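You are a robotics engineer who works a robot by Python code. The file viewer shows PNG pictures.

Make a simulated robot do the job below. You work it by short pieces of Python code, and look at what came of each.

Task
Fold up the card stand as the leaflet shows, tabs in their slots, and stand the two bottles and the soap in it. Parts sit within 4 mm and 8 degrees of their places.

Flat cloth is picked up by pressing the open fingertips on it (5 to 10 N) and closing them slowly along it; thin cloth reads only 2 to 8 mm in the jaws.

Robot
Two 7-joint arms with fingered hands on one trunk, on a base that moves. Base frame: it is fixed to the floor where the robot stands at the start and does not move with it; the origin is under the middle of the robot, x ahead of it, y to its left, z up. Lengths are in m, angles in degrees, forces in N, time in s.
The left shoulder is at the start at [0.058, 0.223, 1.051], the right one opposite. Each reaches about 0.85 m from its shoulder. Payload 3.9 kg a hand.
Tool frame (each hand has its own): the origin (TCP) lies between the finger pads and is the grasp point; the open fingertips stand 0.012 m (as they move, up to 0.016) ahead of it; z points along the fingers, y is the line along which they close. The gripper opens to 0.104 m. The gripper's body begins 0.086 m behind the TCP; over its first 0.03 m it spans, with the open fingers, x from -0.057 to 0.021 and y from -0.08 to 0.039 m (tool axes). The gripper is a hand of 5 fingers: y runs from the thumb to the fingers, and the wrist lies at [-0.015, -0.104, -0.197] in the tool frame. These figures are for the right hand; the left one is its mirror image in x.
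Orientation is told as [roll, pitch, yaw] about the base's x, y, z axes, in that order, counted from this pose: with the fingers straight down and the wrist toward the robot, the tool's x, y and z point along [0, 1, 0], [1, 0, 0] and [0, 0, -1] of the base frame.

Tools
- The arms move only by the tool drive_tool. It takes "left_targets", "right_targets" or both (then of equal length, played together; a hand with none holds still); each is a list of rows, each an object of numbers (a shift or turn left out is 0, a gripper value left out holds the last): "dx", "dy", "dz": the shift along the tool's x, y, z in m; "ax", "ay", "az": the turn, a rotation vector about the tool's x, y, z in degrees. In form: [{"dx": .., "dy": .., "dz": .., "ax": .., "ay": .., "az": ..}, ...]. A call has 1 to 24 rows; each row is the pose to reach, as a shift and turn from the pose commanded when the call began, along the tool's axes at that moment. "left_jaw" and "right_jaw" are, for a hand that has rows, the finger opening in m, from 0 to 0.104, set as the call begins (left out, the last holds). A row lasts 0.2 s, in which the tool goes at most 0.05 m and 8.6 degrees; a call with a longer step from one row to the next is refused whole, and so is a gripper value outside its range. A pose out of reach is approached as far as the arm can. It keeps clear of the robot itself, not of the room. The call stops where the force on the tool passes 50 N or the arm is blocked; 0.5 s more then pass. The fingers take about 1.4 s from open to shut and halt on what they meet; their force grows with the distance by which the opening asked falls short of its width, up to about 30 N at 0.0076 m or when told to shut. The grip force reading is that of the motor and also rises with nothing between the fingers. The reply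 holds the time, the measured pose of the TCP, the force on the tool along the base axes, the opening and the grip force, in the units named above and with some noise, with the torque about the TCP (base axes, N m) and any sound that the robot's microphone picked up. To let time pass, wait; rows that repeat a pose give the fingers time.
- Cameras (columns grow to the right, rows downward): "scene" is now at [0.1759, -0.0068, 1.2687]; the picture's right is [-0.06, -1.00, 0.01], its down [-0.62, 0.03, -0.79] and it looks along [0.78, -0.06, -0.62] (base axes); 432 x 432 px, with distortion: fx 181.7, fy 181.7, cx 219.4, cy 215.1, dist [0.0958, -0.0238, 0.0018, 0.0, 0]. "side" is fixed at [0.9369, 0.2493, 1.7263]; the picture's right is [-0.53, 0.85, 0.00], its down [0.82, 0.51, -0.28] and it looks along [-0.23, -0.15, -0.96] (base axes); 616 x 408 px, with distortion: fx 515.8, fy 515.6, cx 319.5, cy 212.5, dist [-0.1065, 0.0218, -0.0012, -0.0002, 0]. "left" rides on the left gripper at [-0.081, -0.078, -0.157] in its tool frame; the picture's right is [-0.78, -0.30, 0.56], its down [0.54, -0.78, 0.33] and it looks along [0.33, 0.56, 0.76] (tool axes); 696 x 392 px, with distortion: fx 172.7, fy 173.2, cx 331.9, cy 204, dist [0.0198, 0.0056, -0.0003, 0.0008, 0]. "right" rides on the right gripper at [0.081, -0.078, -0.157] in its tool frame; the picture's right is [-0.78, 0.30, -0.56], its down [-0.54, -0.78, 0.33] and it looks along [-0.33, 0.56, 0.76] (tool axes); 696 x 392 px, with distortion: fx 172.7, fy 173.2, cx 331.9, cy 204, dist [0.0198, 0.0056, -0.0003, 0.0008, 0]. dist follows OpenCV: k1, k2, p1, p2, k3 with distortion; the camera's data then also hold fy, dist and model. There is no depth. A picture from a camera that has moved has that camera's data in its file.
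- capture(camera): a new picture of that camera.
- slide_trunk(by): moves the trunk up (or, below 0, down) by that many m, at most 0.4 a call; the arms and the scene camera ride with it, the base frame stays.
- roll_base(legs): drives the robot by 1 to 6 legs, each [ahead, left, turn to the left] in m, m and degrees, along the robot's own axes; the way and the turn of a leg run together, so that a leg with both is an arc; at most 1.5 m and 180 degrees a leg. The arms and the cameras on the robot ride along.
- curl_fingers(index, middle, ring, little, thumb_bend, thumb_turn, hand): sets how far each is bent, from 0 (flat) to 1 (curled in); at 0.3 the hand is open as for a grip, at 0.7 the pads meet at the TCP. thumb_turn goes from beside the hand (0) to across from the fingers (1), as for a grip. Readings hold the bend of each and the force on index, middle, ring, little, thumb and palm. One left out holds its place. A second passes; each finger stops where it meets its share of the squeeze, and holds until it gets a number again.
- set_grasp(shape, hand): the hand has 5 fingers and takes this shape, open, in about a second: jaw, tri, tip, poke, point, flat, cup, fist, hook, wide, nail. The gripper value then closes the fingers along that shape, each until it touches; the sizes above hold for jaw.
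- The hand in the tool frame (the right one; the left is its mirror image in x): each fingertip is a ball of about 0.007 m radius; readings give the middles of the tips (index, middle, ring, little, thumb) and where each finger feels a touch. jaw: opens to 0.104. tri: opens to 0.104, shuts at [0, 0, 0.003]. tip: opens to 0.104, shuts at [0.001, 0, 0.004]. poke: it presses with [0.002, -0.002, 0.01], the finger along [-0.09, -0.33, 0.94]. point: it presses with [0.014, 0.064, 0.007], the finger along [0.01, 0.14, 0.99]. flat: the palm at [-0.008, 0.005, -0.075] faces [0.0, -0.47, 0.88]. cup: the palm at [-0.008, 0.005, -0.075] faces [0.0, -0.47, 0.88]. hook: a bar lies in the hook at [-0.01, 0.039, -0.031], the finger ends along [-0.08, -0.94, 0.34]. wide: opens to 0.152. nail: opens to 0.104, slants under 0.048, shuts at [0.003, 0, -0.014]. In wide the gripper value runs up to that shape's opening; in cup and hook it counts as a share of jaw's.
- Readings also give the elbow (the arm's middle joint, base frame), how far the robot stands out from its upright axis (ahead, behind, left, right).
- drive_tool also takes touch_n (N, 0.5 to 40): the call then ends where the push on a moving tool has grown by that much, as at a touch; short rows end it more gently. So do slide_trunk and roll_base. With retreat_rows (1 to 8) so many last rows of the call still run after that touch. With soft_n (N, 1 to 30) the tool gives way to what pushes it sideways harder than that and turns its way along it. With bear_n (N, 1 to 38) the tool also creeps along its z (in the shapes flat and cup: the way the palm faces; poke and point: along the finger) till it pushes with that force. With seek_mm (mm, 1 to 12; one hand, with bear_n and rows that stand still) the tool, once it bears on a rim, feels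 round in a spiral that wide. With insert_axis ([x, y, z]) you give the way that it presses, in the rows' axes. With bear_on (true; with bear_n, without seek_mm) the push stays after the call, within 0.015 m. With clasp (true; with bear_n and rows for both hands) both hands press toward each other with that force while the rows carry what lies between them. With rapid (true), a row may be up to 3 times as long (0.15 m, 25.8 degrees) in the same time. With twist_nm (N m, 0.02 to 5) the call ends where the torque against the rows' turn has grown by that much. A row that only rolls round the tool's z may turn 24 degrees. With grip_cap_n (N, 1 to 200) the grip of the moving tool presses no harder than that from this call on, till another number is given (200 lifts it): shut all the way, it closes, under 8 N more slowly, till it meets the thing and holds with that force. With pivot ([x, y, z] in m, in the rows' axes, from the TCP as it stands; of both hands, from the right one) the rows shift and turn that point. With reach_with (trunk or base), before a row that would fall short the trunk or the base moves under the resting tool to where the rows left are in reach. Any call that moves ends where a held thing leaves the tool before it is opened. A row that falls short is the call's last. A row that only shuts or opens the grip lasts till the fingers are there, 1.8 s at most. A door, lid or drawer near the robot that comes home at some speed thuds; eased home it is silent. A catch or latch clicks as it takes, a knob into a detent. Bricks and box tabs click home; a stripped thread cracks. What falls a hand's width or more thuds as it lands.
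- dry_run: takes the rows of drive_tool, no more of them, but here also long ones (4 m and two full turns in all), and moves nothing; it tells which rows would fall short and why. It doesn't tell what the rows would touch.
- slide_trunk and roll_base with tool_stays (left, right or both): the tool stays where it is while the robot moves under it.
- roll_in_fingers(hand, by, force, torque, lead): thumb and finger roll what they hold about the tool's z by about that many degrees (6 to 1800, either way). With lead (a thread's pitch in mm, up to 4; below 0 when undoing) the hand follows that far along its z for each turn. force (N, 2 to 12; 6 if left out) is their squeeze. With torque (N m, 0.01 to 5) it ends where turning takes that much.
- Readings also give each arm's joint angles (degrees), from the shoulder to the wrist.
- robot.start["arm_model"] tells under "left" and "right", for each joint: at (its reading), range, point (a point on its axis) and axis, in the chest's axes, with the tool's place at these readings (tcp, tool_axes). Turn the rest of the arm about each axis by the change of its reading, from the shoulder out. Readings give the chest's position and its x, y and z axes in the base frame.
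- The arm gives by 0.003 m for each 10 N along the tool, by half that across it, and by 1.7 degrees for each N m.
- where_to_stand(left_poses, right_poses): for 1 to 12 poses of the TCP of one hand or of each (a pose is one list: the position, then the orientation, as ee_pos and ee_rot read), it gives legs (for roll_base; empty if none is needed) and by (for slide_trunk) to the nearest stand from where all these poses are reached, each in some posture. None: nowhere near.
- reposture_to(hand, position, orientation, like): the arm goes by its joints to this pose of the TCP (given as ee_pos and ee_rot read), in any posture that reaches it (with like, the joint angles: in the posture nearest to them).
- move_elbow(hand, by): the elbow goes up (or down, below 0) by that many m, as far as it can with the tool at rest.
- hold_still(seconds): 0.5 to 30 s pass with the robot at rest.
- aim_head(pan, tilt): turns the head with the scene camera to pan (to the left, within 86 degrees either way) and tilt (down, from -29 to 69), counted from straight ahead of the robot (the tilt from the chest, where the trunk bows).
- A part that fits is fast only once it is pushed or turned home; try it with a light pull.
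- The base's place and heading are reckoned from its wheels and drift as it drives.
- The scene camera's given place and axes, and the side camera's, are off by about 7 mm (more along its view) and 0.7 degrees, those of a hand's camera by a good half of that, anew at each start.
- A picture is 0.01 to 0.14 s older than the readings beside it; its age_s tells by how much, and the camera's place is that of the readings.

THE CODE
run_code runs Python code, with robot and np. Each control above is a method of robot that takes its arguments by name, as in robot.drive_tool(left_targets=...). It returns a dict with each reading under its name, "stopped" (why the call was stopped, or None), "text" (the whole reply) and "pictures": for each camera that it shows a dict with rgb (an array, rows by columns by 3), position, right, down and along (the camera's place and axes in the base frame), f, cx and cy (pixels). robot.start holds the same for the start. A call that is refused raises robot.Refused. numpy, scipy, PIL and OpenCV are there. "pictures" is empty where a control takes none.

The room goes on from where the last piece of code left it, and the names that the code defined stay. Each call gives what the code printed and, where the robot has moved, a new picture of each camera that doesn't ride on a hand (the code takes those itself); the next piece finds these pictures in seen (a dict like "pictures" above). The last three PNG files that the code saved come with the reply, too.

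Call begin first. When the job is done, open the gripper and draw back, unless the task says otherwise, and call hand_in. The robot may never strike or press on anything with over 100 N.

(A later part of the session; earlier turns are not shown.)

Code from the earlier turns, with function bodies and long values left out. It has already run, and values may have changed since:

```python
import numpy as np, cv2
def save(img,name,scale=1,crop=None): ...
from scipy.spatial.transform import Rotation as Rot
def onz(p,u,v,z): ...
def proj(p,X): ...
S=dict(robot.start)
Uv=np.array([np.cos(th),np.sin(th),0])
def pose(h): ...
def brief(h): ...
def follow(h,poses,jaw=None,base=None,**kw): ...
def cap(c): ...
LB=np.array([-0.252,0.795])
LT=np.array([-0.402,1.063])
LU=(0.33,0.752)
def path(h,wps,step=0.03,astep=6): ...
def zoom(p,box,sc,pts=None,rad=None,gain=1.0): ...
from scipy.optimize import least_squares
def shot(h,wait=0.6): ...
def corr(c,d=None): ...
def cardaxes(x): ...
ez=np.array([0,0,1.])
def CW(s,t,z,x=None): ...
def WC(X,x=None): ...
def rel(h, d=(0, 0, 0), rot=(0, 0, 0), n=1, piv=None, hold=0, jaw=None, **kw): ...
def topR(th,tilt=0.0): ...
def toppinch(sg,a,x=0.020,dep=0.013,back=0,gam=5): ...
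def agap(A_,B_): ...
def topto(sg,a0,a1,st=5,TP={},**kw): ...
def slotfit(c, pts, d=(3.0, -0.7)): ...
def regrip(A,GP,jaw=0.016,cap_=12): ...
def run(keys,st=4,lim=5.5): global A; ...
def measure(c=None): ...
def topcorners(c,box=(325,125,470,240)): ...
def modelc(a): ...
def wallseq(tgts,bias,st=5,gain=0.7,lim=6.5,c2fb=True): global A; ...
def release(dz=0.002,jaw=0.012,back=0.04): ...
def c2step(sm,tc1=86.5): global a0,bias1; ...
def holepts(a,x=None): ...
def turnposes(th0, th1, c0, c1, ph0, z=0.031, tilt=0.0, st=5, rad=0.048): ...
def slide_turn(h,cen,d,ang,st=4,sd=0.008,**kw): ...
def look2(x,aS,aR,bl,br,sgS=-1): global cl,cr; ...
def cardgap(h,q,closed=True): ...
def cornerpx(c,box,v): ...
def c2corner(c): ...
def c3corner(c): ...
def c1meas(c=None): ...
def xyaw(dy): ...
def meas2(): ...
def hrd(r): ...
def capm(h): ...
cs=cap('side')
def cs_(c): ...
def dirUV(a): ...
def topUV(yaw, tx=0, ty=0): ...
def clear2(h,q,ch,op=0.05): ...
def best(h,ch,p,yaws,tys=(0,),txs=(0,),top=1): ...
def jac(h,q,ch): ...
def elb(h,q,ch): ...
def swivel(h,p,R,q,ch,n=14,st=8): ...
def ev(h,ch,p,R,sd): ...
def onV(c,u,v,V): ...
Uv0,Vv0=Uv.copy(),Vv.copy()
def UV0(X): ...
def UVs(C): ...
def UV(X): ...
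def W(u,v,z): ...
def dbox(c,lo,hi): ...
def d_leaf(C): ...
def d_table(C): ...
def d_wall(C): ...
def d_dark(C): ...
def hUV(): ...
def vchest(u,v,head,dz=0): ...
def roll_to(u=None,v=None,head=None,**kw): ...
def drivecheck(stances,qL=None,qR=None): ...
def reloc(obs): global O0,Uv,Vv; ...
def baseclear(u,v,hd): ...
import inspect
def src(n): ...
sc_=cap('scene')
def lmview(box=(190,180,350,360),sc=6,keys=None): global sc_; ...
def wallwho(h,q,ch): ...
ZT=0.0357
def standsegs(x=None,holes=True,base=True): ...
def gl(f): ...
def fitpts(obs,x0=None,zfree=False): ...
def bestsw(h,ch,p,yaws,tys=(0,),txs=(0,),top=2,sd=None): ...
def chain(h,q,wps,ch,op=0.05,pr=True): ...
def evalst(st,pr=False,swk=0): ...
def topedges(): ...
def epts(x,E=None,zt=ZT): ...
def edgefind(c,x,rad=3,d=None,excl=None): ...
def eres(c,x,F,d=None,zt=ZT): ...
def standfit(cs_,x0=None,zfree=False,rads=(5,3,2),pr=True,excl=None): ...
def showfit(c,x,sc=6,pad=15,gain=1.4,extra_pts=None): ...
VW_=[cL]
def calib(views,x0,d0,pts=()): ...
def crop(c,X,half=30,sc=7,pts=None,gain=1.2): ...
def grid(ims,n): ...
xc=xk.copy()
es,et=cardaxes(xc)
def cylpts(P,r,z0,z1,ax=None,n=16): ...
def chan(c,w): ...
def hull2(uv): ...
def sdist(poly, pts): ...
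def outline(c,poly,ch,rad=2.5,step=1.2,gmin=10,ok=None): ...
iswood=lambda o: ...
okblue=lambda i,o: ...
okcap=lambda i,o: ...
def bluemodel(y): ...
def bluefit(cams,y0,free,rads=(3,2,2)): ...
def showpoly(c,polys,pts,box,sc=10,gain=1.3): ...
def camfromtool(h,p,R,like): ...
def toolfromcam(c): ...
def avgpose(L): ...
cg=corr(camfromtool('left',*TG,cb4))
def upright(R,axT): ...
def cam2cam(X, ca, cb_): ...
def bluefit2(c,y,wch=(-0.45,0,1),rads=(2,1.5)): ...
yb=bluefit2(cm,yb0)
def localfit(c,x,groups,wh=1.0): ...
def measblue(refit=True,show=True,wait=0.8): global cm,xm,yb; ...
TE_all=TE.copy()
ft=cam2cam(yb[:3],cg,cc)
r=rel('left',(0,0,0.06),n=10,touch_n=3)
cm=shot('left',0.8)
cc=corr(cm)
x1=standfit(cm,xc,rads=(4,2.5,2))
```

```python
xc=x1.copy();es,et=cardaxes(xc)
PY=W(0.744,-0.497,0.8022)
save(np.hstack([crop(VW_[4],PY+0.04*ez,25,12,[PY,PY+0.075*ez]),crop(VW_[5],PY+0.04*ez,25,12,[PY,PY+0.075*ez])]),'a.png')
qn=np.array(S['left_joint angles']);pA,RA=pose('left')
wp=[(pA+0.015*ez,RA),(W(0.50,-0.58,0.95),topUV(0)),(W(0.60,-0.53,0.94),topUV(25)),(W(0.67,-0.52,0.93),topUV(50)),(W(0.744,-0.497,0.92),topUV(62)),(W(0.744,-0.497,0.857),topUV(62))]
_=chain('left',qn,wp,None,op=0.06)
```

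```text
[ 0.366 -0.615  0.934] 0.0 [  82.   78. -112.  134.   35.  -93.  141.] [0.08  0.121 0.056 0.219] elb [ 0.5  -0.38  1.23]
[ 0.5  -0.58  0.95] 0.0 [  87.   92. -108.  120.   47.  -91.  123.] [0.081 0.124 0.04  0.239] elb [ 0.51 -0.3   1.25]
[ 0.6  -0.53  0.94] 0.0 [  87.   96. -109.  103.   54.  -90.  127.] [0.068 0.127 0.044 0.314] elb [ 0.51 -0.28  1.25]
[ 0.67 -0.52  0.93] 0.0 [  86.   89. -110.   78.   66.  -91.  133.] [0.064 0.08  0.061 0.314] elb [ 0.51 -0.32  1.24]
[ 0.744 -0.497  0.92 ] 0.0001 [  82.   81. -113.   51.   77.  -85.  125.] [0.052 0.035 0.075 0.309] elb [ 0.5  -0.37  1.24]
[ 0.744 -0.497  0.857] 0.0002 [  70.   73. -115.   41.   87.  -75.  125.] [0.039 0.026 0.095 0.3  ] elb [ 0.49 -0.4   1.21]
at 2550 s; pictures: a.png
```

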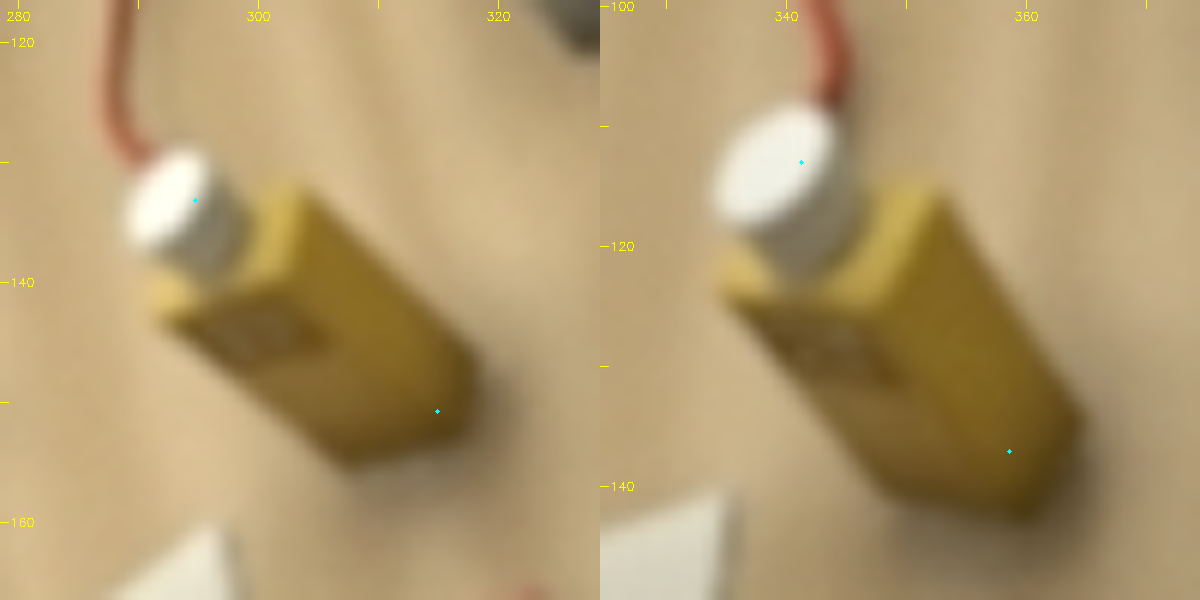

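```python
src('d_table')
Pq=[W(0.80,-0.57,0.88),W(0.80,-0.69,0.88),W(0.80,-0.57,0.803),W(0.80,-0.69,0.803)]
save(grid([crop(VW_[i],W(0.87,-0.64,0.92),55,4,Pq) for i in (0,1,2,4,6)]+[zoom(corr(sc_),(150,120,260,230),4,Pq)],3),'a.png')
```

```text
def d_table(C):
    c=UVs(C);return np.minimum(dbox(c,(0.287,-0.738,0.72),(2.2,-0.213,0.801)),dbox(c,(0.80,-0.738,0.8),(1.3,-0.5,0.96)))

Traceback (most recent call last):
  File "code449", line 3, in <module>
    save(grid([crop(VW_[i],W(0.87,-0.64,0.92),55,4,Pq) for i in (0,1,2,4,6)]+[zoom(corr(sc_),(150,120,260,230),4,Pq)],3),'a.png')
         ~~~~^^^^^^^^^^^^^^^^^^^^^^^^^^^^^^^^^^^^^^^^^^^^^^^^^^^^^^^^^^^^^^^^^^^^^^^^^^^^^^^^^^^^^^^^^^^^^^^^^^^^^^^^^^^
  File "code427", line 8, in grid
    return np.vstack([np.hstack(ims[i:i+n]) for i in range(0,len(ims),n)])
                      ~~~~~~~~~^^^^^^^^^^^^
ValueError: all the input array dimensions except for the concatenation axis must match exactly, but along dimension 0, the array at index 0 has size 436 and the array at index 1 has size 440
at 2550 s; pictures: none, as the robot has not moved
```

```python
def crop(c,X,half=30,sc=7,pts=None,gain=1.2):
    uv=np.round(proj(corr(c),X)[0]).astype(int);H,Wd=c['rgb'].shape[:2]
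    u=int(np.clip(uv[0],half,Wd-half));v=int(np.clip(uv[1],half,H-half))
    return zoom(corr(c),(u-half,v-half,u+half,v+half),sc,pts,None,gain)
save(grid([crop(VW_[i],W(0.87,-0.64,0.92),55,4,Pq) for i in (0,1,2,4,6)]+[zoom(corr(sc_),(150,120,260,230),4,Pq)],3),'a.png')
```

```text
at 2550 s; pictures: a.png
```

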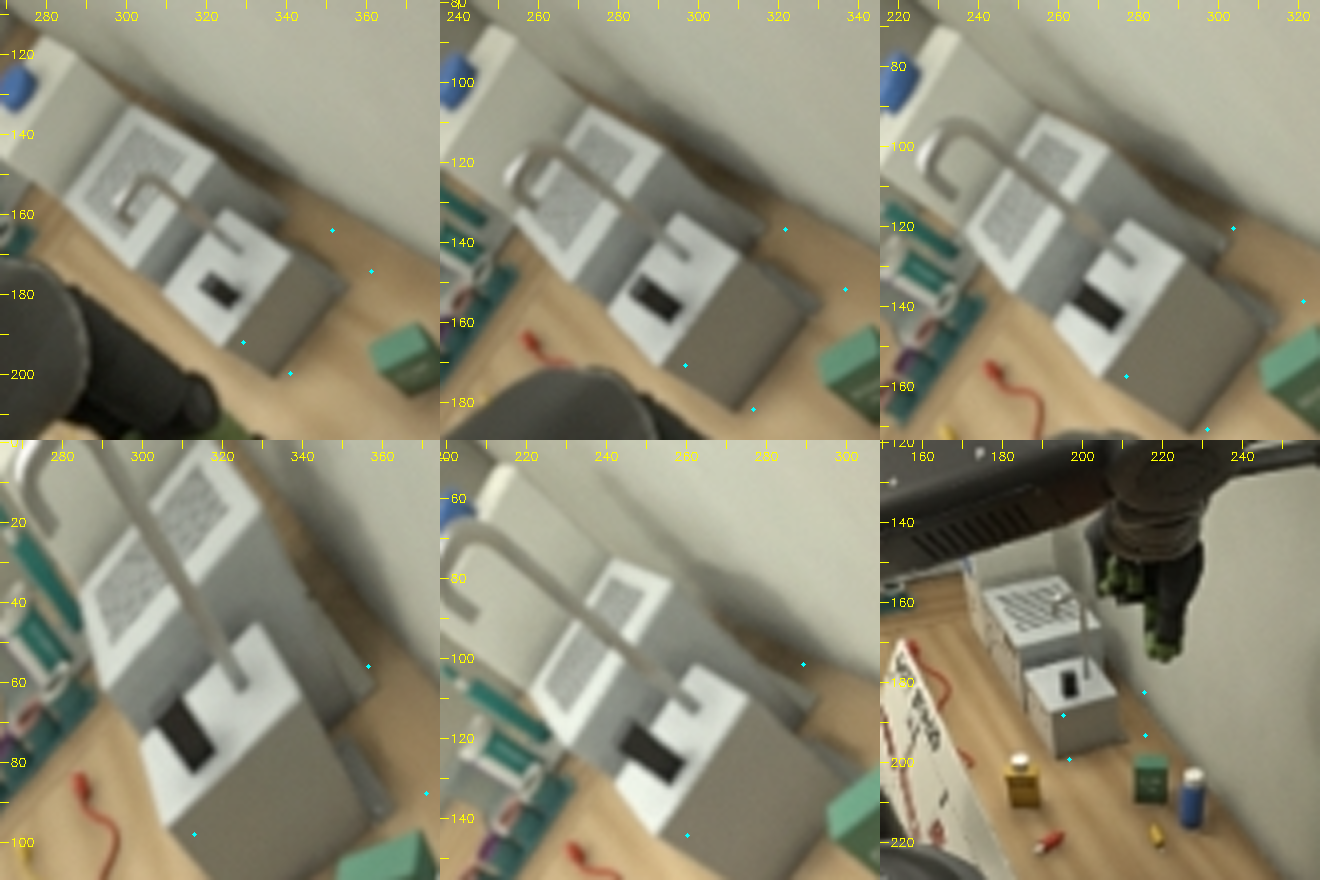

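```python
def tri2(obs):
    o=least_squares(lambda X:np.concatenate([proj(corr(c),X)[0]-uv for c,uv in obs]),W(0.8,-0.6,0.9));return o.x,np.abs(o.fun).max()
for nm,ob in [('base',[(0,(328.5,169.5)),(1,(297.5,143.5)),(2,(278,129.5)),(4,(325,61.5)),(6,(262,113))]),('spout',[(0,(301,162)),(1,(259,131)),(2,(234,112)),(4,(277.5,22)),(6,(207.5,90))]),('top',[(0,(304.5,150.5)),(1,(258,115.5)),(2,(229,94)),(6,(203,66))])]:
    X,e=tri2([(VW_[i],uv) for i,uv in ob]);print(nm,UV(X).round(3),round(e,1))
for p,R in wp[3:]:print('cam',UV(p+R@np.array([-0.088,-0.085,-0.165])).round(3))
```

```text
base [ 0.858 -0.631  0.894] 0.8
spout [ 0.867 -0.594  0.998] 0.6
top [ 0.855 -0.625  1.022] 2.3
cam [ 0.683 -0.642  1.095]
cam [ 0.782 -0.613  1.085]
cam [ 0.782 -0.613  1.022]
at 2550 s; pictures: none, as the robot has not moved
```

```python
VY=[]
follow('left',path('left',wp[:2],step=0.02,astep=5),jaw=0.062)
for p,R in wp[2:5]:
    follow('left',path('left',[(p,R)],step=0.02,astep=4),touch_n=8)
    if S['stopped']:break
    VY.append(shot('left',0.8));print(clear2('left',S['left_joint angles'],None,0.062).round(3),np.round(S['left_joint angles']))
save(np.hstack([crop(c,PY+0.04*ez,36,6,[PY,PY+0.08*ez]) for c in VY]),'a.png')
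```

```text
[0.068 0.128 0.062 0.314] [  82.   96. -103.  104.   55.  -90.  127.]
[0.063 0.08  0.067 0.314] [  80.   90. -102.   80.   65.  -92.  133.]
[0.052 0.034 0.095 0.309] [  75.   82. -102.   51.   74.  -87.  124.]
at 2566 s; pictures: scene, side, a.png
```

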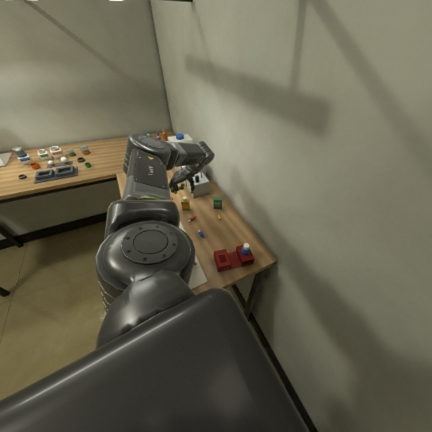

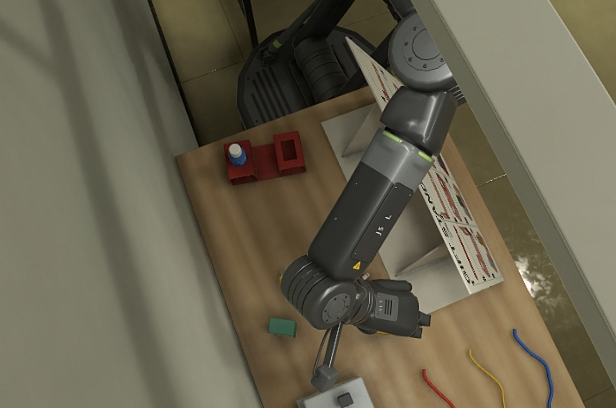

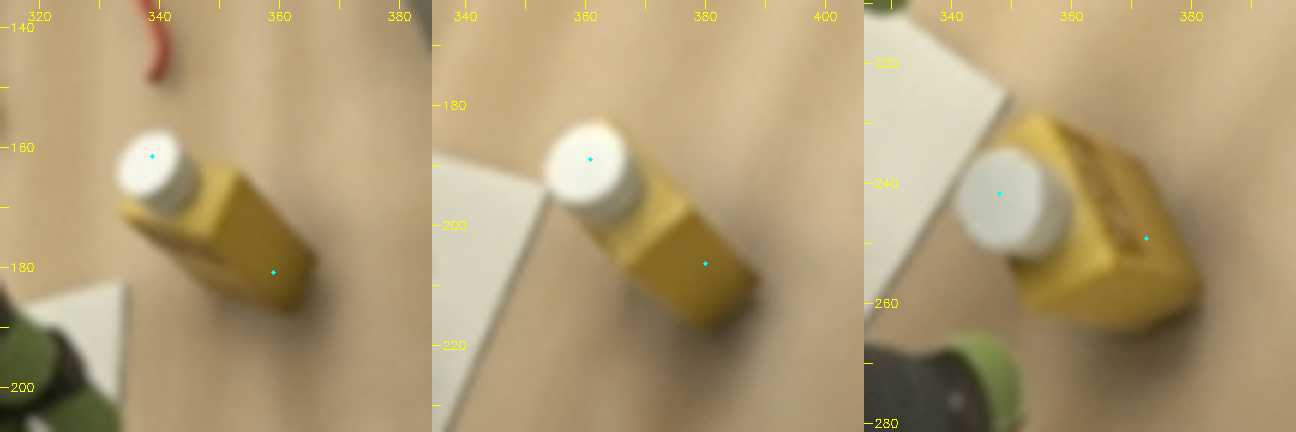

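```python
def boxR(y):
    return Rot.from_rotvec([y[4],y[5],0]).as_matrix()@Rot.from_rotvec([0,0,y[3]]).as_matrix()
def boxmodel(y):  # x,y,z,yaw,rx,ry,L,W,Hb,inset,rise,rc,h
    R=boxR(y);L,Wd,Hb,ci,cr_=y[6:11];P=[]
    for z,k in((0,0),(Hb,0),(Hb+cr_,ci)):
        P+=[(a*(L/2-k),b*(Wd/2-k),z) for a,b in((1,1),(1,-1),(-1,-1),(-1,1))]
    B_=y[:3]+np.array(P)@R.T
    C_=cylpts(y[:3],y[11],y[12]-0.012,y[12],R[:,2],32) if y[11]>0 else None
    return B_,C_
SCB=np.array([.001,.001,.001,.02,.02,.02]+[.001]*7)
def boxdata(c,cc,y,rad,kind):
    B_,C_=boxmodel(y);hB=hull2(proj(cc,B_))
    if kind=='yellow':
        isy=lambda i:i[0]>1.7*i[2] and i[1]>0.62*i[0] and i[1]<0.95*i[0]
        d0=np.vstack([outline(c,hB,chan(c,(1,0,-1.45)),rad,1.0,14,lambda i,o:isy(i) and iswood(o) and o[0]<1.75*o[2]),
                      outline(c,hB,chan(c,(0,1,-1.1)),rad,1.0,12,lambda i,o:isy(i) and o[0]>1.7*o[1])])
        d1=outline(c,hull2(proj(cc,C_)),chan(c,[-1,0,1]),rad,gmin=8,ok=okcap)
    else:
        isg=lambda i:i[1]>i[0]+3
        d0=outline(c,hB,chan(c,(-1,1.13,0)),rad,1.0,7,lambda i,o:isg(i) and o[0]>o[1]+6);d1=np.zeros((0,2))
    return d0,d1
def boxfit(cams,y0,free,kind,rads=(3,2,1.5),offs=0.0,pr=True):
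    y=np.array(y0,float);n=len(cams);e=np.zeros((n,2))
    for rad in rads:
        D=[]
        for (c,cc),e_ in zip(cams,e):
            c2=dict(cc);c2['cx']=cc['cx']+e_[0];c2['cy']=cc['cy']+e_[1];D.append(boxdata(c,c2,y,rad,kind))
        def res(z):
            yy=y.copy();yy[free]=z[:len(free)];B_,C_=boxmodel(yy);ee=z[len(free):].reshape(-1,2) if offs else e;out=[]
            for (c,cc),d,e_ in zip(cams,D,ee):
                out.append(sdist(hull2(proj(cc,B_)+e_),d[0]))
                if len(d[1]):out.append(sdist(hull2(proj(cc,C_)+e_),d[1]))
            if offs:out.append(ee.ravel()/offs*0.4)
            out.append((yy-np.array(y0))[free]/SCB[free]*0.03)
            return np.concatenate(out)
        z0=np.r_[y[free],e.ravel()] if offs else y[free]
        o=least_squares(res,z0,x_scale=np.r_[SCB[free],np.ones(2*n if offs else 0)],loss='cauchy',f_scale=0.4,jac='3-point');y[free]=o.x[:len(free)]
        if offs:e=o.x[len(free):].reshape(-1,2)
    if pr:print('UV',UV(y[:3]).round(4),'yaw',round(np.degrees(y[3])-np.degrees(np.arctan2(Uv[1],Uv[0])),1),'rx,ry',np.degrees(y[4:6]).round(1),'dims',(y[6:]*1000).round(1),'n',len(o.fun),'med',np.median(np.abs(o.fun)).round(2),e.round(1).tolist() if offs else '')
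    return y,D,e
def showbox(c,cc,y,D,e=(0,0),half=32,sc=7):
    B_,C_=boxmodel(y);uv=proj(cc,B_)+e;m=np.round(uv.mean(0)).astype(int);box=(m[0]-half,m[1]-half,m[0]+half,m[1]+half)
    return showpoly(c,[hull2(uv),uv[:4],uv[4:8]]+([hull2(proj(cc,C_)+e)] if C_ is not None else []),np.vstack(D),box,sc)
aU=np.arctan2(Uv[1],Uv[0])
yy0=np.r_[W(0.744,-0.497,0.8022),aU+np.radians(62),0,0,0.040,0.024,0.062,0.003,0.003,0.010,0.080]
cams=[(c,corr(c)) for c in [VW_[5]]+VY]
yy,D,e=boxfit(cams,yy0,[0,1,3,6,7,8,11,12],'yellow',rads=(4,3,2,1.5),offs=1.0)
save(grid([showbox(c,cc,yy,d,e_,sc=9) for (c,cc),d,e_ in zip(cams,D,e)],2),'a.png')
```

```text
UV [ 0.744  -0.495   0.8022] yaw 60.4 rx,ry [0. 0.] dims [37.1 22.4 59.7  3.   3.  10.1 76.5] n 341 med 0.17 [[-1.5, 0.3], [-1.3, -0.2], [-0.9, 0.3], [-0.4, 1.4]]
at 2566 s; pictures: a.png
```

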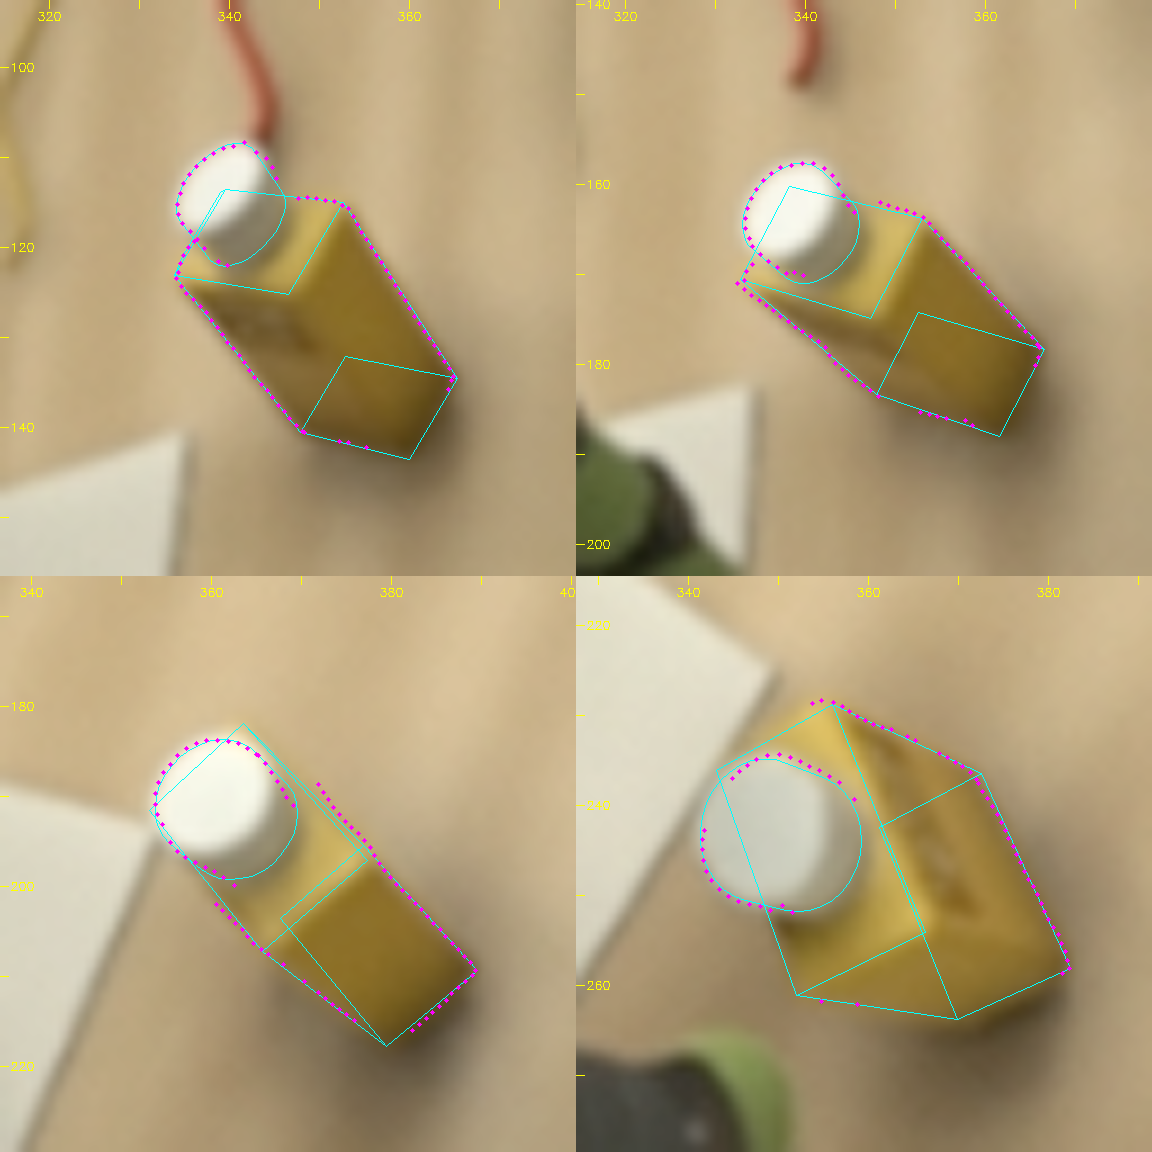

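```python
def boxdata(c,cc,y,rad,kind):
    B_,C_=boxmodel(y);hB=hull2(proj(cc,B_))
    if kind=='yellow':
        isy=lambda i:i[0]>1.9*i[2] and i[1]>0.62*i[0] and i[1]<0.95*i[0]
        d0=np.vstack([outline(c,hB,chan(c,(1,0,-1.55)),rad,1.0,10,lambda i,o:isy(i) and o[0]<2.0*o[2]+5 and o[0]<1.5*o[1] and o[0]>o[1]),
                      outline(c,hB,chan(c,(0,1,-1.1)),rad,1.0,10,lambda i,o:isy(i) and o[0]>1.7*o[1])])
        d1=outline(c,hull2(proj(cc,C_)),chan(c,[-1,0,1]),rad,gmin=8,ok=lambda i,o:okcap(i,o) and o[0]<1.7*o[2])
    else:
        isg=lambda i:i[1]>i[0]+3
        d0=outline(c,hB,chan(c,(-1,1.18,0)),rad,1.0,6,lambda i,o:isg(i) and o[0]>o[1]+6);d1=np.zeros((0,2))
    return d0,d1
yy,D,e=boxfit(cams,yy0,[0,1,3,6,7,8,9,10,11,12],'yellow',rads=(4,3,2,1.5),offs=0.7)
save(grid([showbox(c,cc,yy,d,e_,sc=9) for (c,cc),d,e_ in zip(cams,D,e)],2),'a.png')
```

```text
Traceback (most recent call last):
  File "code454", line 12, in <module>
    yy,D,e=boxfit(cams,yy0,[0,1,3,6,7,8,9,10,11,12],'yellow',rads=(4,3,2,1.5),offs=0.7)
           ~~~~~~^^^^^^^^^^^^^^^^^^^^^^^^^^^^^^^^^^^^^^^^^^^^^^^^^^^^^^^^^^^^^^^^^^^^^^
  File "code453", line 37, in boxfit
    o=least_squares(res,z0,x_scale=np.r_[SCB[free],np.ones(2*n if offs else 0)],loss='cauchy',f_scale=0.4,jac='3-point');y[free]=o.x[:len(free)]
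  File "code453", line 32, in res
    if len(d[1]):out.append(sdist(hull2(proj(cc,C_)+e_),d[1]))
                                  ~~~~~^^^^^^^^^^^^^^^^
  File "code437", line 5, in hull2
    return uv[ConvexHull(uv).vertices]
              ~~~~~~~~~~^^^^
ValueError: Points cannot contain NaN
at 2566 s; pictures: none, as the robot has not moved
```

```python
s_=inspect.getsource(boxfit).replace("loss='cauchy',f_scale=0.4,jac='3-point')","loss='cauchy',f_scale=0.4,jac='3-point',bounds=(np.r_[(np.array(y0)-BND)[free],-5*np.ones(2*n if offs else 0)],np.r_[(np.array(y0)+BND)[free],5*np.ones(2*n if offs else 0)]))")
BND=np.array([.015,.015,.01,.3,.2,.2,.005,.005,.008,.0029,.0029,.002,.008])
exec(s_)
yy,D,e=boxfit(cams,yy0,[0,1,3,6,7,8,11,12],'yellow',rads=(4,3,2,1.5),offs=0.7)
save(grid([showbox(c,cc,yy,d,e_,sc=9) for (c,cc),d,e_ in zip(cams,D,e)],2),'a.png')
```

```text
UV [ 0.7444 -0.4938  0.8022] yaw 60.6 rx,ry [0. 0.] dims [37.8 22.3 59.6  3.   3.  10.3 76.3] n 365 med 0.15 [[-1.1, 0.2], [-0.7, -0.1], [-0.3, 0.6], [0.2, 2.2]]
at 2566 s; pictures: a.png
```

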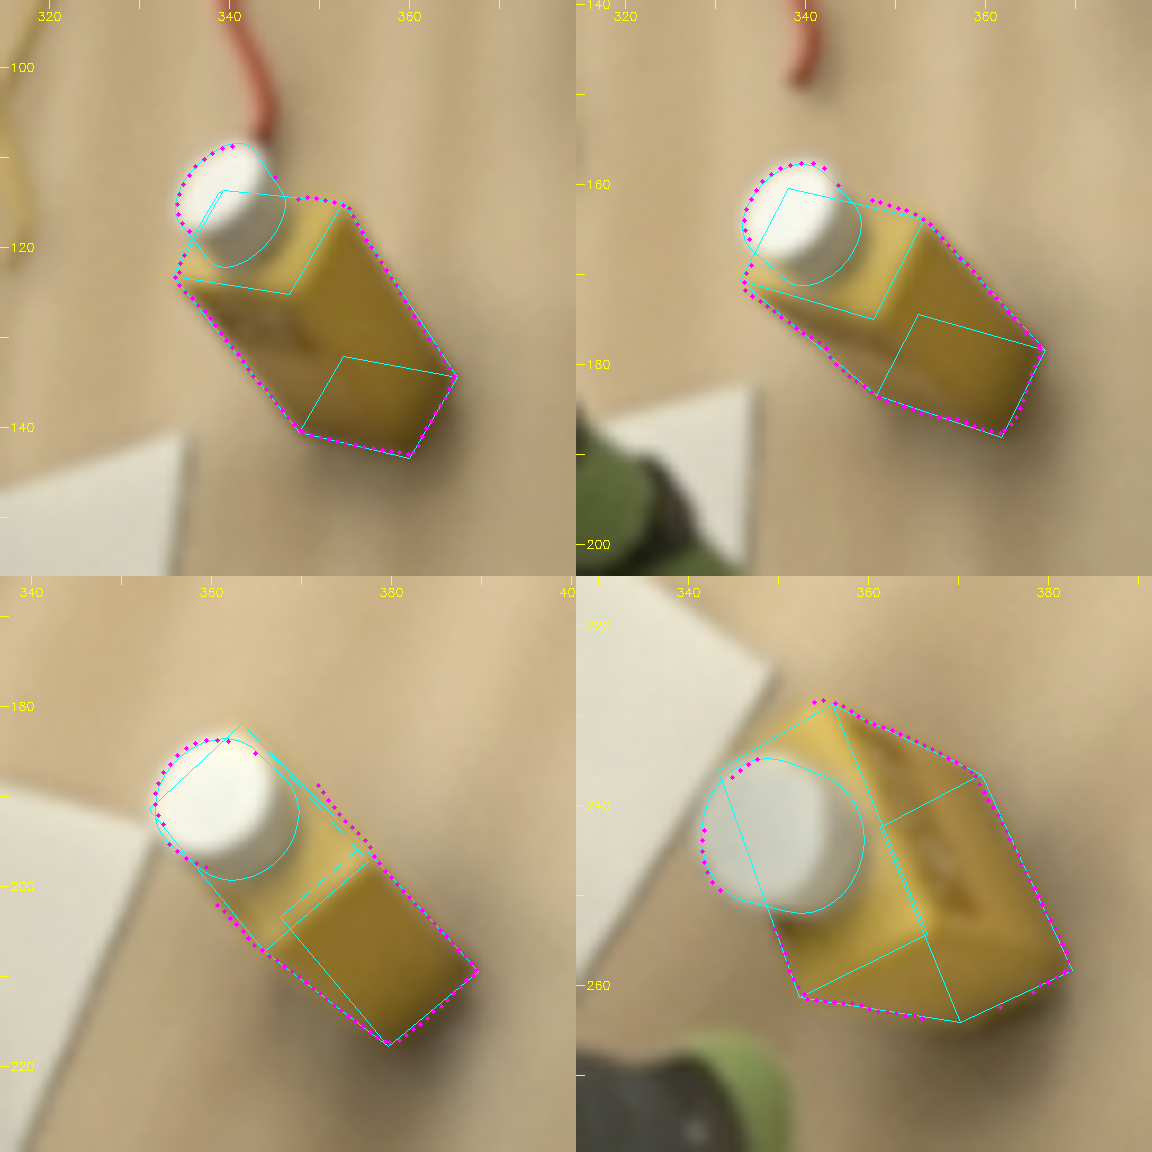

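```python
print(LU,LB,LT);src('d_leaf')
save(np.hstack([zoom(corr(VW_[i]),b,6,[W(0.752,-0.402,1.063)]) for i,b in ((2,(115,160,175,220)),(4,(145,65,205,125)),(6,(60,145,120,205)))]),'a.png')
sdn=cap('side');sdn['hand']='scene'
x0s=np.r_[0.366*Uv0-0.575*Vv0+0.803*ez,np.arctan2(Uv0[1],Uv0[0])+np.radians(79)]
xs_=fitpts([(cs|{'hand':'scene'},(-.073,.036,ZT),(224.5,144)),(cs|{'hand':'scene'},(.073,.036,ZT),(299,131.5)),(cs|{'hand':'scene'},(.073,-.036,ZT),(305,164)),(cs|{'hand':'scene'},(-.073,-.036,ZT),(229.5,178))],x0s)
xs_=standfit(sdn,xs_);print('side stand',UV0(xs_[:3]),np.degrees(xs_[3]-np.arctan2(Uv0[1],Uv0[0])),'leaf corner',UV0(onz(sdn,345.5,37,1.063)),UV0(onz(sdn,470,293.5,1.063)),'yellow cap',UV0(onz(sdn,382,325,0.8775)))
save(showfit(sdn,xs_,8),'b.png')
```

```text
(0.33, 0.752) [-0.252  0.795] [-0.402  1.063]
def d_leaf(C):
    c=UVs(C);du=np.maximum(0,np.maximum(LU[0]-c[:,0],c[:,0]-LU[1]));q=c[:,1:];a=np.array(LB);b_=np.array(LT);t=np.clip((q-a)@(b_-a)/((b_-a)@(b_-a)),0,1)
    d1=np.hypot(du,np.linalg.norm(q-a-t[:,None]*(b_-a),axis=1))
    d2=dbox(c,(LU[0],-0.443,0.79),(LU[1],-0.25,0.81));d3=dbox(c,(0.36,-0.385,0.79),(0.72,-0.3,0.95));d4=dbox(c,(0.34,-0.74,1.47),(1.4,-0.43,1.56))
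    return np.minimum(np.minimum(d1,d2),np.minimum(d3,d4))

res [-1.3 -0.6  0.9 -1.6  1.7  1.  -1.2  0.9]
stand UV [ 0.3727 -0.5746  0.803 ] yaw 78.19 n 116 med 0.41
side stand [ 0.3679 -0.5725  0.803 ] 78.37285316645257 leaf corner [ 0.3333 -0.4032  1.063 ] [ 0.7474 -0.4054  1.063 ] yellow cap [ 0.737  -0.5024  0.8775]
at 2566 s; pictures: a.png, b.png
```

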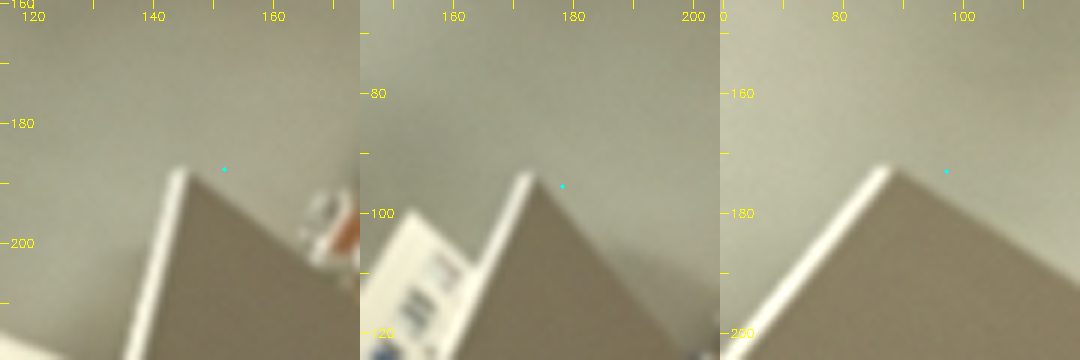

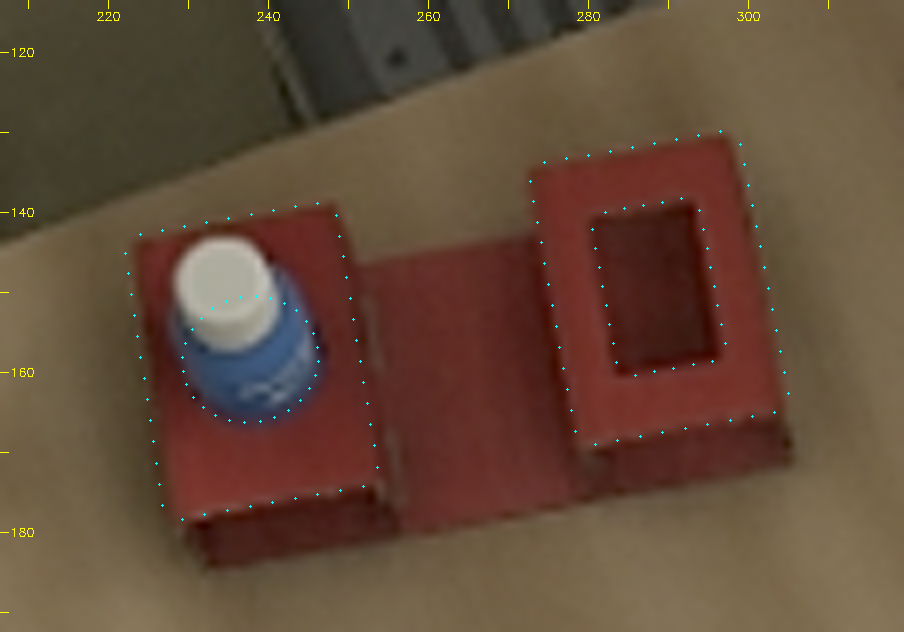

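```python
LT=np.array([-0.397,1.063]);LB=np.array([-0.247,0.795]);LU=(0.335,0.757)
y1,_,_=boxfit([cams[3]],yy,[0,1],'yellow',rads=(3,2))
qn=np.array(S['left_joint angles']);tS=CW(.048,0,0);yawS=np.degrees(xc[3]-aU);print(yawS)
pY=W(*UV(y1[:3])[:2],0.858)
for ty in (0,5,10):
    Ra_=topUV(60.6,0,ty);Rb_=topUV(yawS-90,0,ty);print('ty',ty,'cam',UV(pY+Ra_@np.array([-0.088,-0.085,-0.165])).round(3))
    _=chain('left',qn,[(pY,Ra_),(pY+0.06*ez,Ra_),(W(0.66,-0.53,0.94),topUV(40,0,ty)),(W(0.5,-0.53,0.93),topUV(0,0,ty)),(tS+0.105*ez,Rb_),(tS+0.056*ez,Rb_)],None,op=0.055)
```

```text
UV [ 0.742  -0.4958  0.8022] yaw 60.6 rx,ry [0. 0.] dims [37.8 22.3 59.6  3.   3.  10.3 76.3] n 90 med 0.19 
79.23152657578343
ty 0 cam [ 0.777 -0.613  1.023]
[ 0.742 -0.496  0.858] 0.0001 [  66.   76. -106.   46.   80.  -78.  126.] [0.041 0.027 0.095 0.304] elb [ 0.5  -0.38  1.2 ]
[ 0.742 -0.496  0.918] 0.0 [  76.   83. -103.   54.   73.  -87.  125.] [0.049 0.03  0.095 0.308] elb [ 0.51 -0.35  1.23]
[ 0.66 -0.53  0.94] 0.0001 [  80.   92. -101.   86.   61.  -91.  128.] [0.059 0.04  0.056 0.313] elb [ 0.51 -0.31  1.24]
[ 0.5  -0.53  0.93] 0.0 [  76.   99. -104.  126.   43.  -87.  126.] [0.062 0.11  0.058 0.305] elb [ 0.51 -0.26  1.25]
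[ 0.381 -0.519  0.909] 0.0 [  71.   87. -110.  141.   34.  -97.  142.] [0.039 0.096 0.095 0.193] elb [ 0.51 -0.33  1.23]
[ 0.381 -0.519  0.86 ] 0.0 [  66.   81. -114.  135.   29.  -92.  148.] [0.017 0.047 0.118 0.193] elb [ 0.51 -0.36  1.21]
ty 5 cam [ 0.789 -0.62   1.015]
[ 0.742 -0.496  0.858] 0.0002 [  65.   72. -105.   36.   85.  -80.  117.] [0.041 0.021 0.088 0.297] elb [ 0.49 -0.4   1.19]
[ 0.742 -0.496  0.918] 0.0 [  76.   79. -104.   46.   77.  -89.  118.] [0.054 0.022 0.088 0.303] elb [ 0.5  -0.38  1.22]
[ 0.66 -0.53  0.94] 0.0001 [  82.   89. -102.   81.   64.  -94.  123.] [0.061 0.038 0.045 0.31 ] elb [ 0.51 -0.32  1.24]
[ 0.5  -0.53  0.93] 0.0 [  79.   97. -105.  124.   46.  -91.  123.] [0.067 0.109 0.046 0.311] elb [ 0.51 -0.28  1.25]
[ 0.381 -0.519  0.909] 0.0 [  74.   84. -110.  139.   40. -100.  139.] [0.051 0.096 0.081 0.197] elb [ 0.51 -0.35  1.23]
[ 0.381 -0.519  0.86 ] 0.0 [  69.   79. -114.  133.   34.  -95.  145.] [0.027 0.047 0.104 0.197] elb [ 0.5  -0.37  1.21]
ty 10 cam [ 0.801 -0.626  1.005]
[ 0.742 -0.496  0.858] 0.0001 [  61.   64. -103.   18.   89.  -83.  104.] [0.042 0.013 0.079 0.284] elb [ 0.47 -0.44  1.16]
[ 0.742 -0.496  0.918] 0.0002 [  75.   74. -106.   35.   81.  -91.  109.] [0.059 0.015 0.08  0.294] elb [ 0.5  -0.4   1.21]
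[ 0.66 -0.53  0.94] 0.0001 [  85.   86. -105.   76.   67.  -96.  118.] [0.064 0.035 0.035 0.307] elb [ 0.51 -0.34  1.24]
[ 0.5  -0.53  0.93] 0.0 [  82.   94. -107.  121.   49.  -95.  119.] [0.071 0.107 0.035 0.314] elb [ 0.51 -0.3   1.24]
[ 0.381 -0.519  0.909] 0.0 [  77.   81. -112.  136.   45. -103.  137.] [0.059 0.095 0.068 0.202] elb [ 0.51 -0.36  1.23]
[ 0.381 -0.519  0.86 ] 0.0 [  72.   76. -116.  131.   40.  -97.  142.] [0.038 0.046 0.091 0.202] elb [ 0.5  -0.39  1.21]
at 2566 s; pictures: none, as the robot has not moved
```

```python
RY=topUV(60.6,0,4)
def aimY(P,z):  # TCP such that the tips' level is centred on the bottle's axis
    tip=np.array([P[0],P[1],z-0.004]);return tip-RY@np.array([-0.0005,-0.002,0.004])
pY=aimY(y1[:3],0.858)
follow('left',path('left',[(pY+0.022*ez,RY)],step=0.008,astep=2),touch_n=4)
YS=[shot('left',0.6) for k in range(3)];brief('left')
for c in YS:
    y2,D,_=boxfit([(c,corr(c))],y1,[0,1,3],'yellow',rads=(3,2));p,R=toolfromcam(c);print('bottle axis in tool at tip level after descent',(R.T@(np.r_[y2[:2],0.854+0.022]-p)*1000).round(1))
save(showbox(c,corr(c),y2,D[0],half=45,sc=10),'a.png')
```

```text
left t 2569.6 UV [ 0.7438 -0.494   0.8795] rot [3.9, -0.2, 115.8] F [0.3, -0.7, -0.1] w 0.0612 ff 0.1 [0.0, 0.0, 0.0, 0.0, 0.0, 0.0] q [67.7, 75.7, -103.2, 41.4, 80.5, -83.0, 119.2] elb [ 0.4956 -0.3926  1.2064] stop None
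UV [ 0.7427 -0.4953  0.8022] yaw 62.8 rx,ry [0. 0.] dims [37.8 22.3 59.6  3.   3.  10.3 76.3] n 116 med 0.21 
bottle axis in tool at tip level after descent [-1.4 -0.1  4.5]
UV [ 0.7426 -0.4954  0.8022] yaw 62.5 rx,ry [0. 0.] dims [37.8 22.3 59.6  3.   3.  10.3 76.3] n 115 med 0.17 
bottle axis in tool at tip level after descent [-1.4 -0.1  4.6]
UV [ 0.7427 -0.4953  0.8022] yaw 62.5 rx,ry [0. 0.] dims [37.8 22.3 59.6  3.   3.  10.3 76.3] n 117 med 0.16 
bottle axis in tool at tip level after descent [-1.4 -0.1  4.6]
at 2570 s; pictures: scene, side, a.png
```

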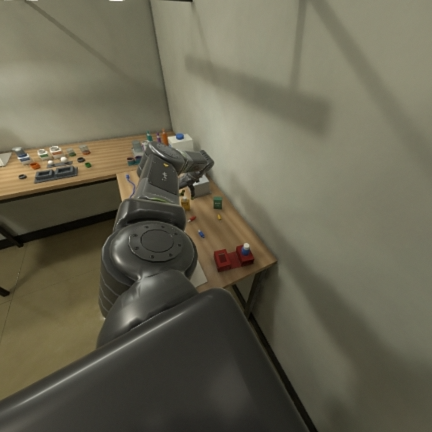

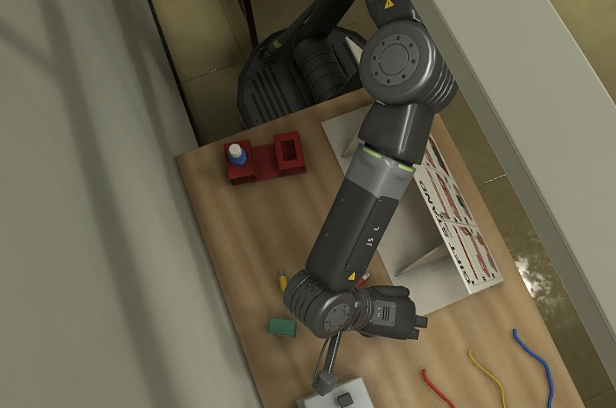

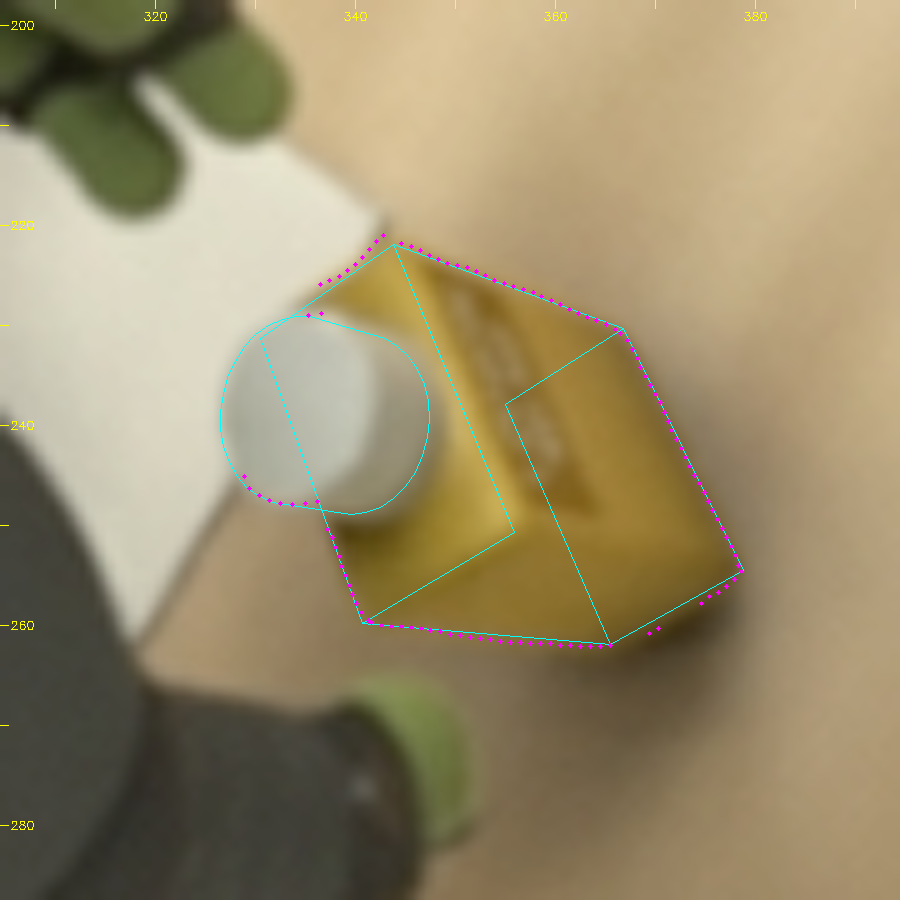

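```python
cams2=[(c,corr(c)) for c in VY+YS[:1]]
y0_=yy.copy();y0_[6:9]=0.039,0.023,0.058;y0_[9:11]=0.003,0.003
yy2,D,e=boxfit(cams2,y0_,[0,1,3,6,7,8,11,12],'yellow',rads=(3,2,1.5),offs=1.0)
y2,D,_=boxfit([cams2[-1]],yy2,[0,1,3,6,7,8],'yellow',rads=(3,2,1.5))
y2,D,_=boxfit([cams2[-1]],yy2,[0,1,3],'yellow',rads=(3,2,1.5))
RY=topUV(62,0,4);pY=aimY(y2[:3],0.858);print(UV(pY))
```

```text
UV [ 0.7447 -0.4935  0.8022] yaw 62.0 rx,ry [0. 0.] dims [38.9 22.1 60.4  3.   3.  10.2 76.2] n 389 med 0.13 [[-0.7, -0.0], [-0.4, 0.8], [0.1, 2.3], [0.3, 2.1]]
UV [ 0.7429 -0.4954  0.8022] yaw 63.2 rx,ry [0. 0.] dims [39.1 21.6 60.1  3.   3.  10.2 76.2] n 117 med 0.09 
UV [ 0.7428 -0.4953  0.8022] yaw 63.9 rx,ry [0. 0.] dims [38.9 22.1 60.4  3.   3.  10.2 76.2] n 115 med 0.15 
[ 0.7436 -0.4935  0.858 ]
at 2570 s; pictures: none, as the robot has not moved
```

```python
RY=topUV(62.5,0,4);pY=aimY(y2[:3],0.858)
follow('left',path('left',[(pY+0.012*ez,RY),(pY,RY)],step=0.004,astep=2),touch_n=3)
cy1=shot('left',0.8);brief('left');print(clear2('left',S['left_joint angles'],None,0.062).round(3))
y3,D,_=boxfit([(cy1,corr(cy1))],y2,[0,1,3],'yellow',rads=(3,2,1.5));p,R=toolfromcam(cy1);print('axis in tool',(R.T@(np.r_[y3[:2],0.854]-p)*1000).round(1),np.round(S['left_fingertips'],4)[[0,1,4]])
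save(showbox(cy1,corr(cy1),y3,D[0],half=45,sc=10),'a.png')
```

```text
left t 2572.1 UV [ 0.7452 -0.492   0.8588] rot [3.9, 0.0, 116.7] F [0.6, -0.1, 0.1] w 0.0612 ff 0.0 [0.1, 0.0, 0.0, 0.0, 0.0, 0.0] q [63.2, 72.4, -102.7, 35.9, 84.0, -80.4, 118.2] elb [ 0.4911 -0.4055  1.1924] stop None
[0.039 0.023 0.095 0.298]
UV [ 0.7424 -0.4937  0.8022] yaw 63.4 rx,ry [0. 0.] dims [38.9 22.1 60.4  3.   3.  10.2 76.2] n 125 med 0.15 
axis in tool [-1.7 -1.   5.3] [[-0.0087  0.0378  0.0039]
 [ 0.0088  0.0383  0.0037]
 [-0.0002 -0.0394  0.003 ]]
at 2572 s; pictures: scene, side, a.png
```

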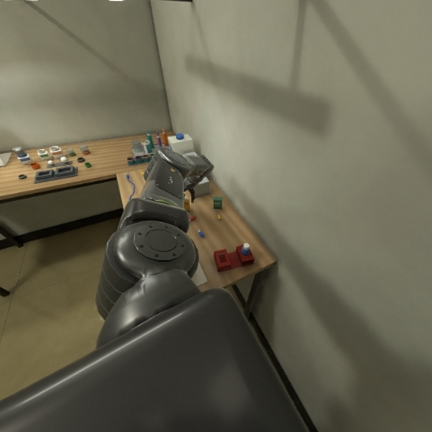

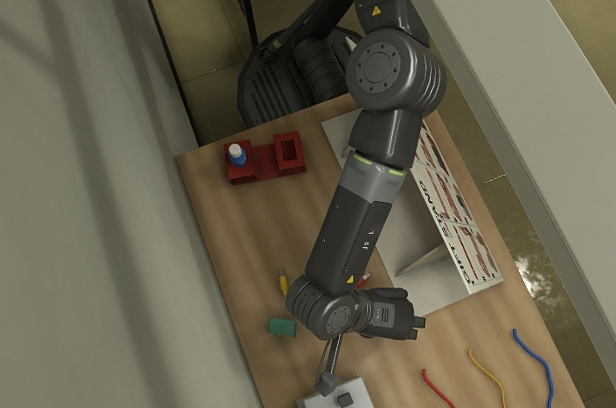

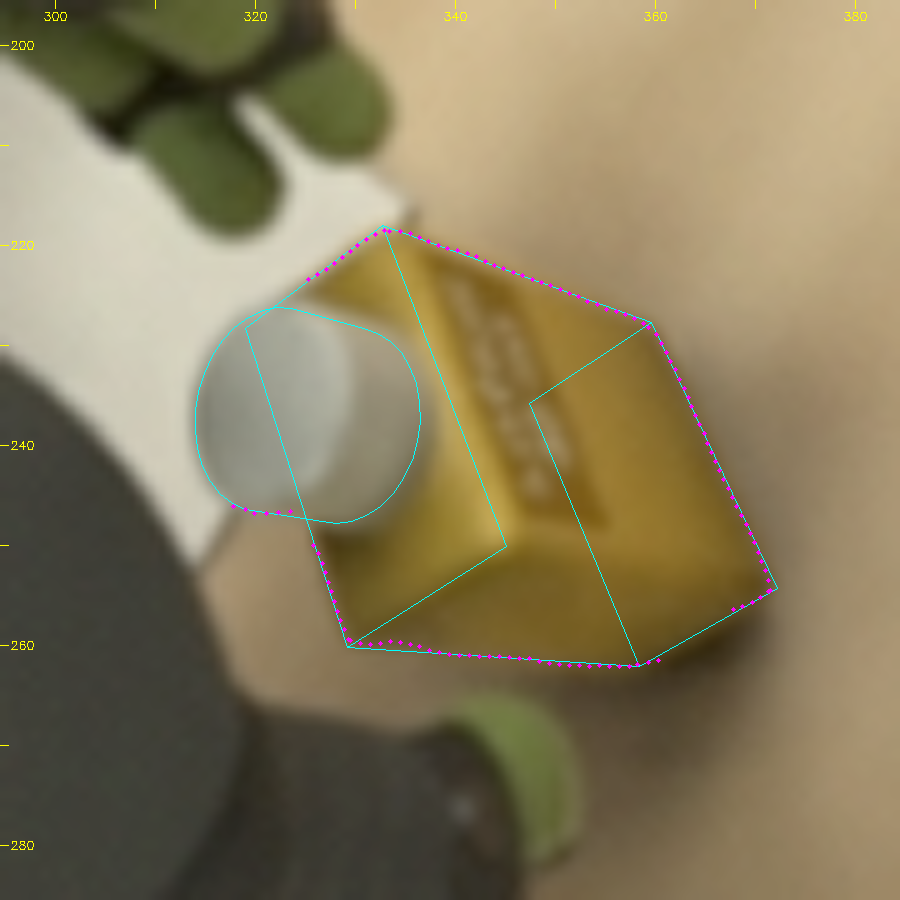

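```python
for k in range(3):
    p,R=toolfromcam(cy1);o=R.T@(np.r_[y3[:2],0.854]-p);dlt=np.array([o[0]-0.0003,o[1]+0.0015,0])
    if np.abs(dlt[0])<0.0006 and abs(dlt[1])<0.0015:break
    d=R@dlt;d[2]=-0.0007 if k==0 else 0
    rel('left',d,n=2,hold=2)
    cy1=shot('left',0.8);y3,D,_=boxfit([(cy1,corr(cy1))],y3,[0,1,3],'yellow',rads=(3,2,1.5));p,R=toolfromcam(cy1);print('axis in tool',(R.T@(np.r_[y3[:2],0.854]-p)*1000).round(1))
brief('left')
save(showbox(cy1,corr(cy1),y3,D[0],half=45,sc=10),'a.png')
```

```text
UV [ 0.743  -0.4934  0.8022] yaw 63.2 rx,ry [0. 0.] dims [38.9 22.1 60.4  3.   3.  10.2 76.2] n 121 med 0.13 
axis in tool [ 0.2 -1.2  4.4]
left t 2573.8 UV [ 0.745  -0.4939  0.8574] rot [3.9, 0.0, 116.7] F [-0.8, 0.6, -0.6] w 0.0612 ff 0.0 [0.0, 0.1, 0.0, 0.0, 0.0, 0.2] q [62.8, 71.7, -102.6, 34.5, 84.4, -80.2, 117.5] elb [ 0.4896 -0.4084  1.1899] stop None
at 2574 s; pictures: scene, side, a.png
```

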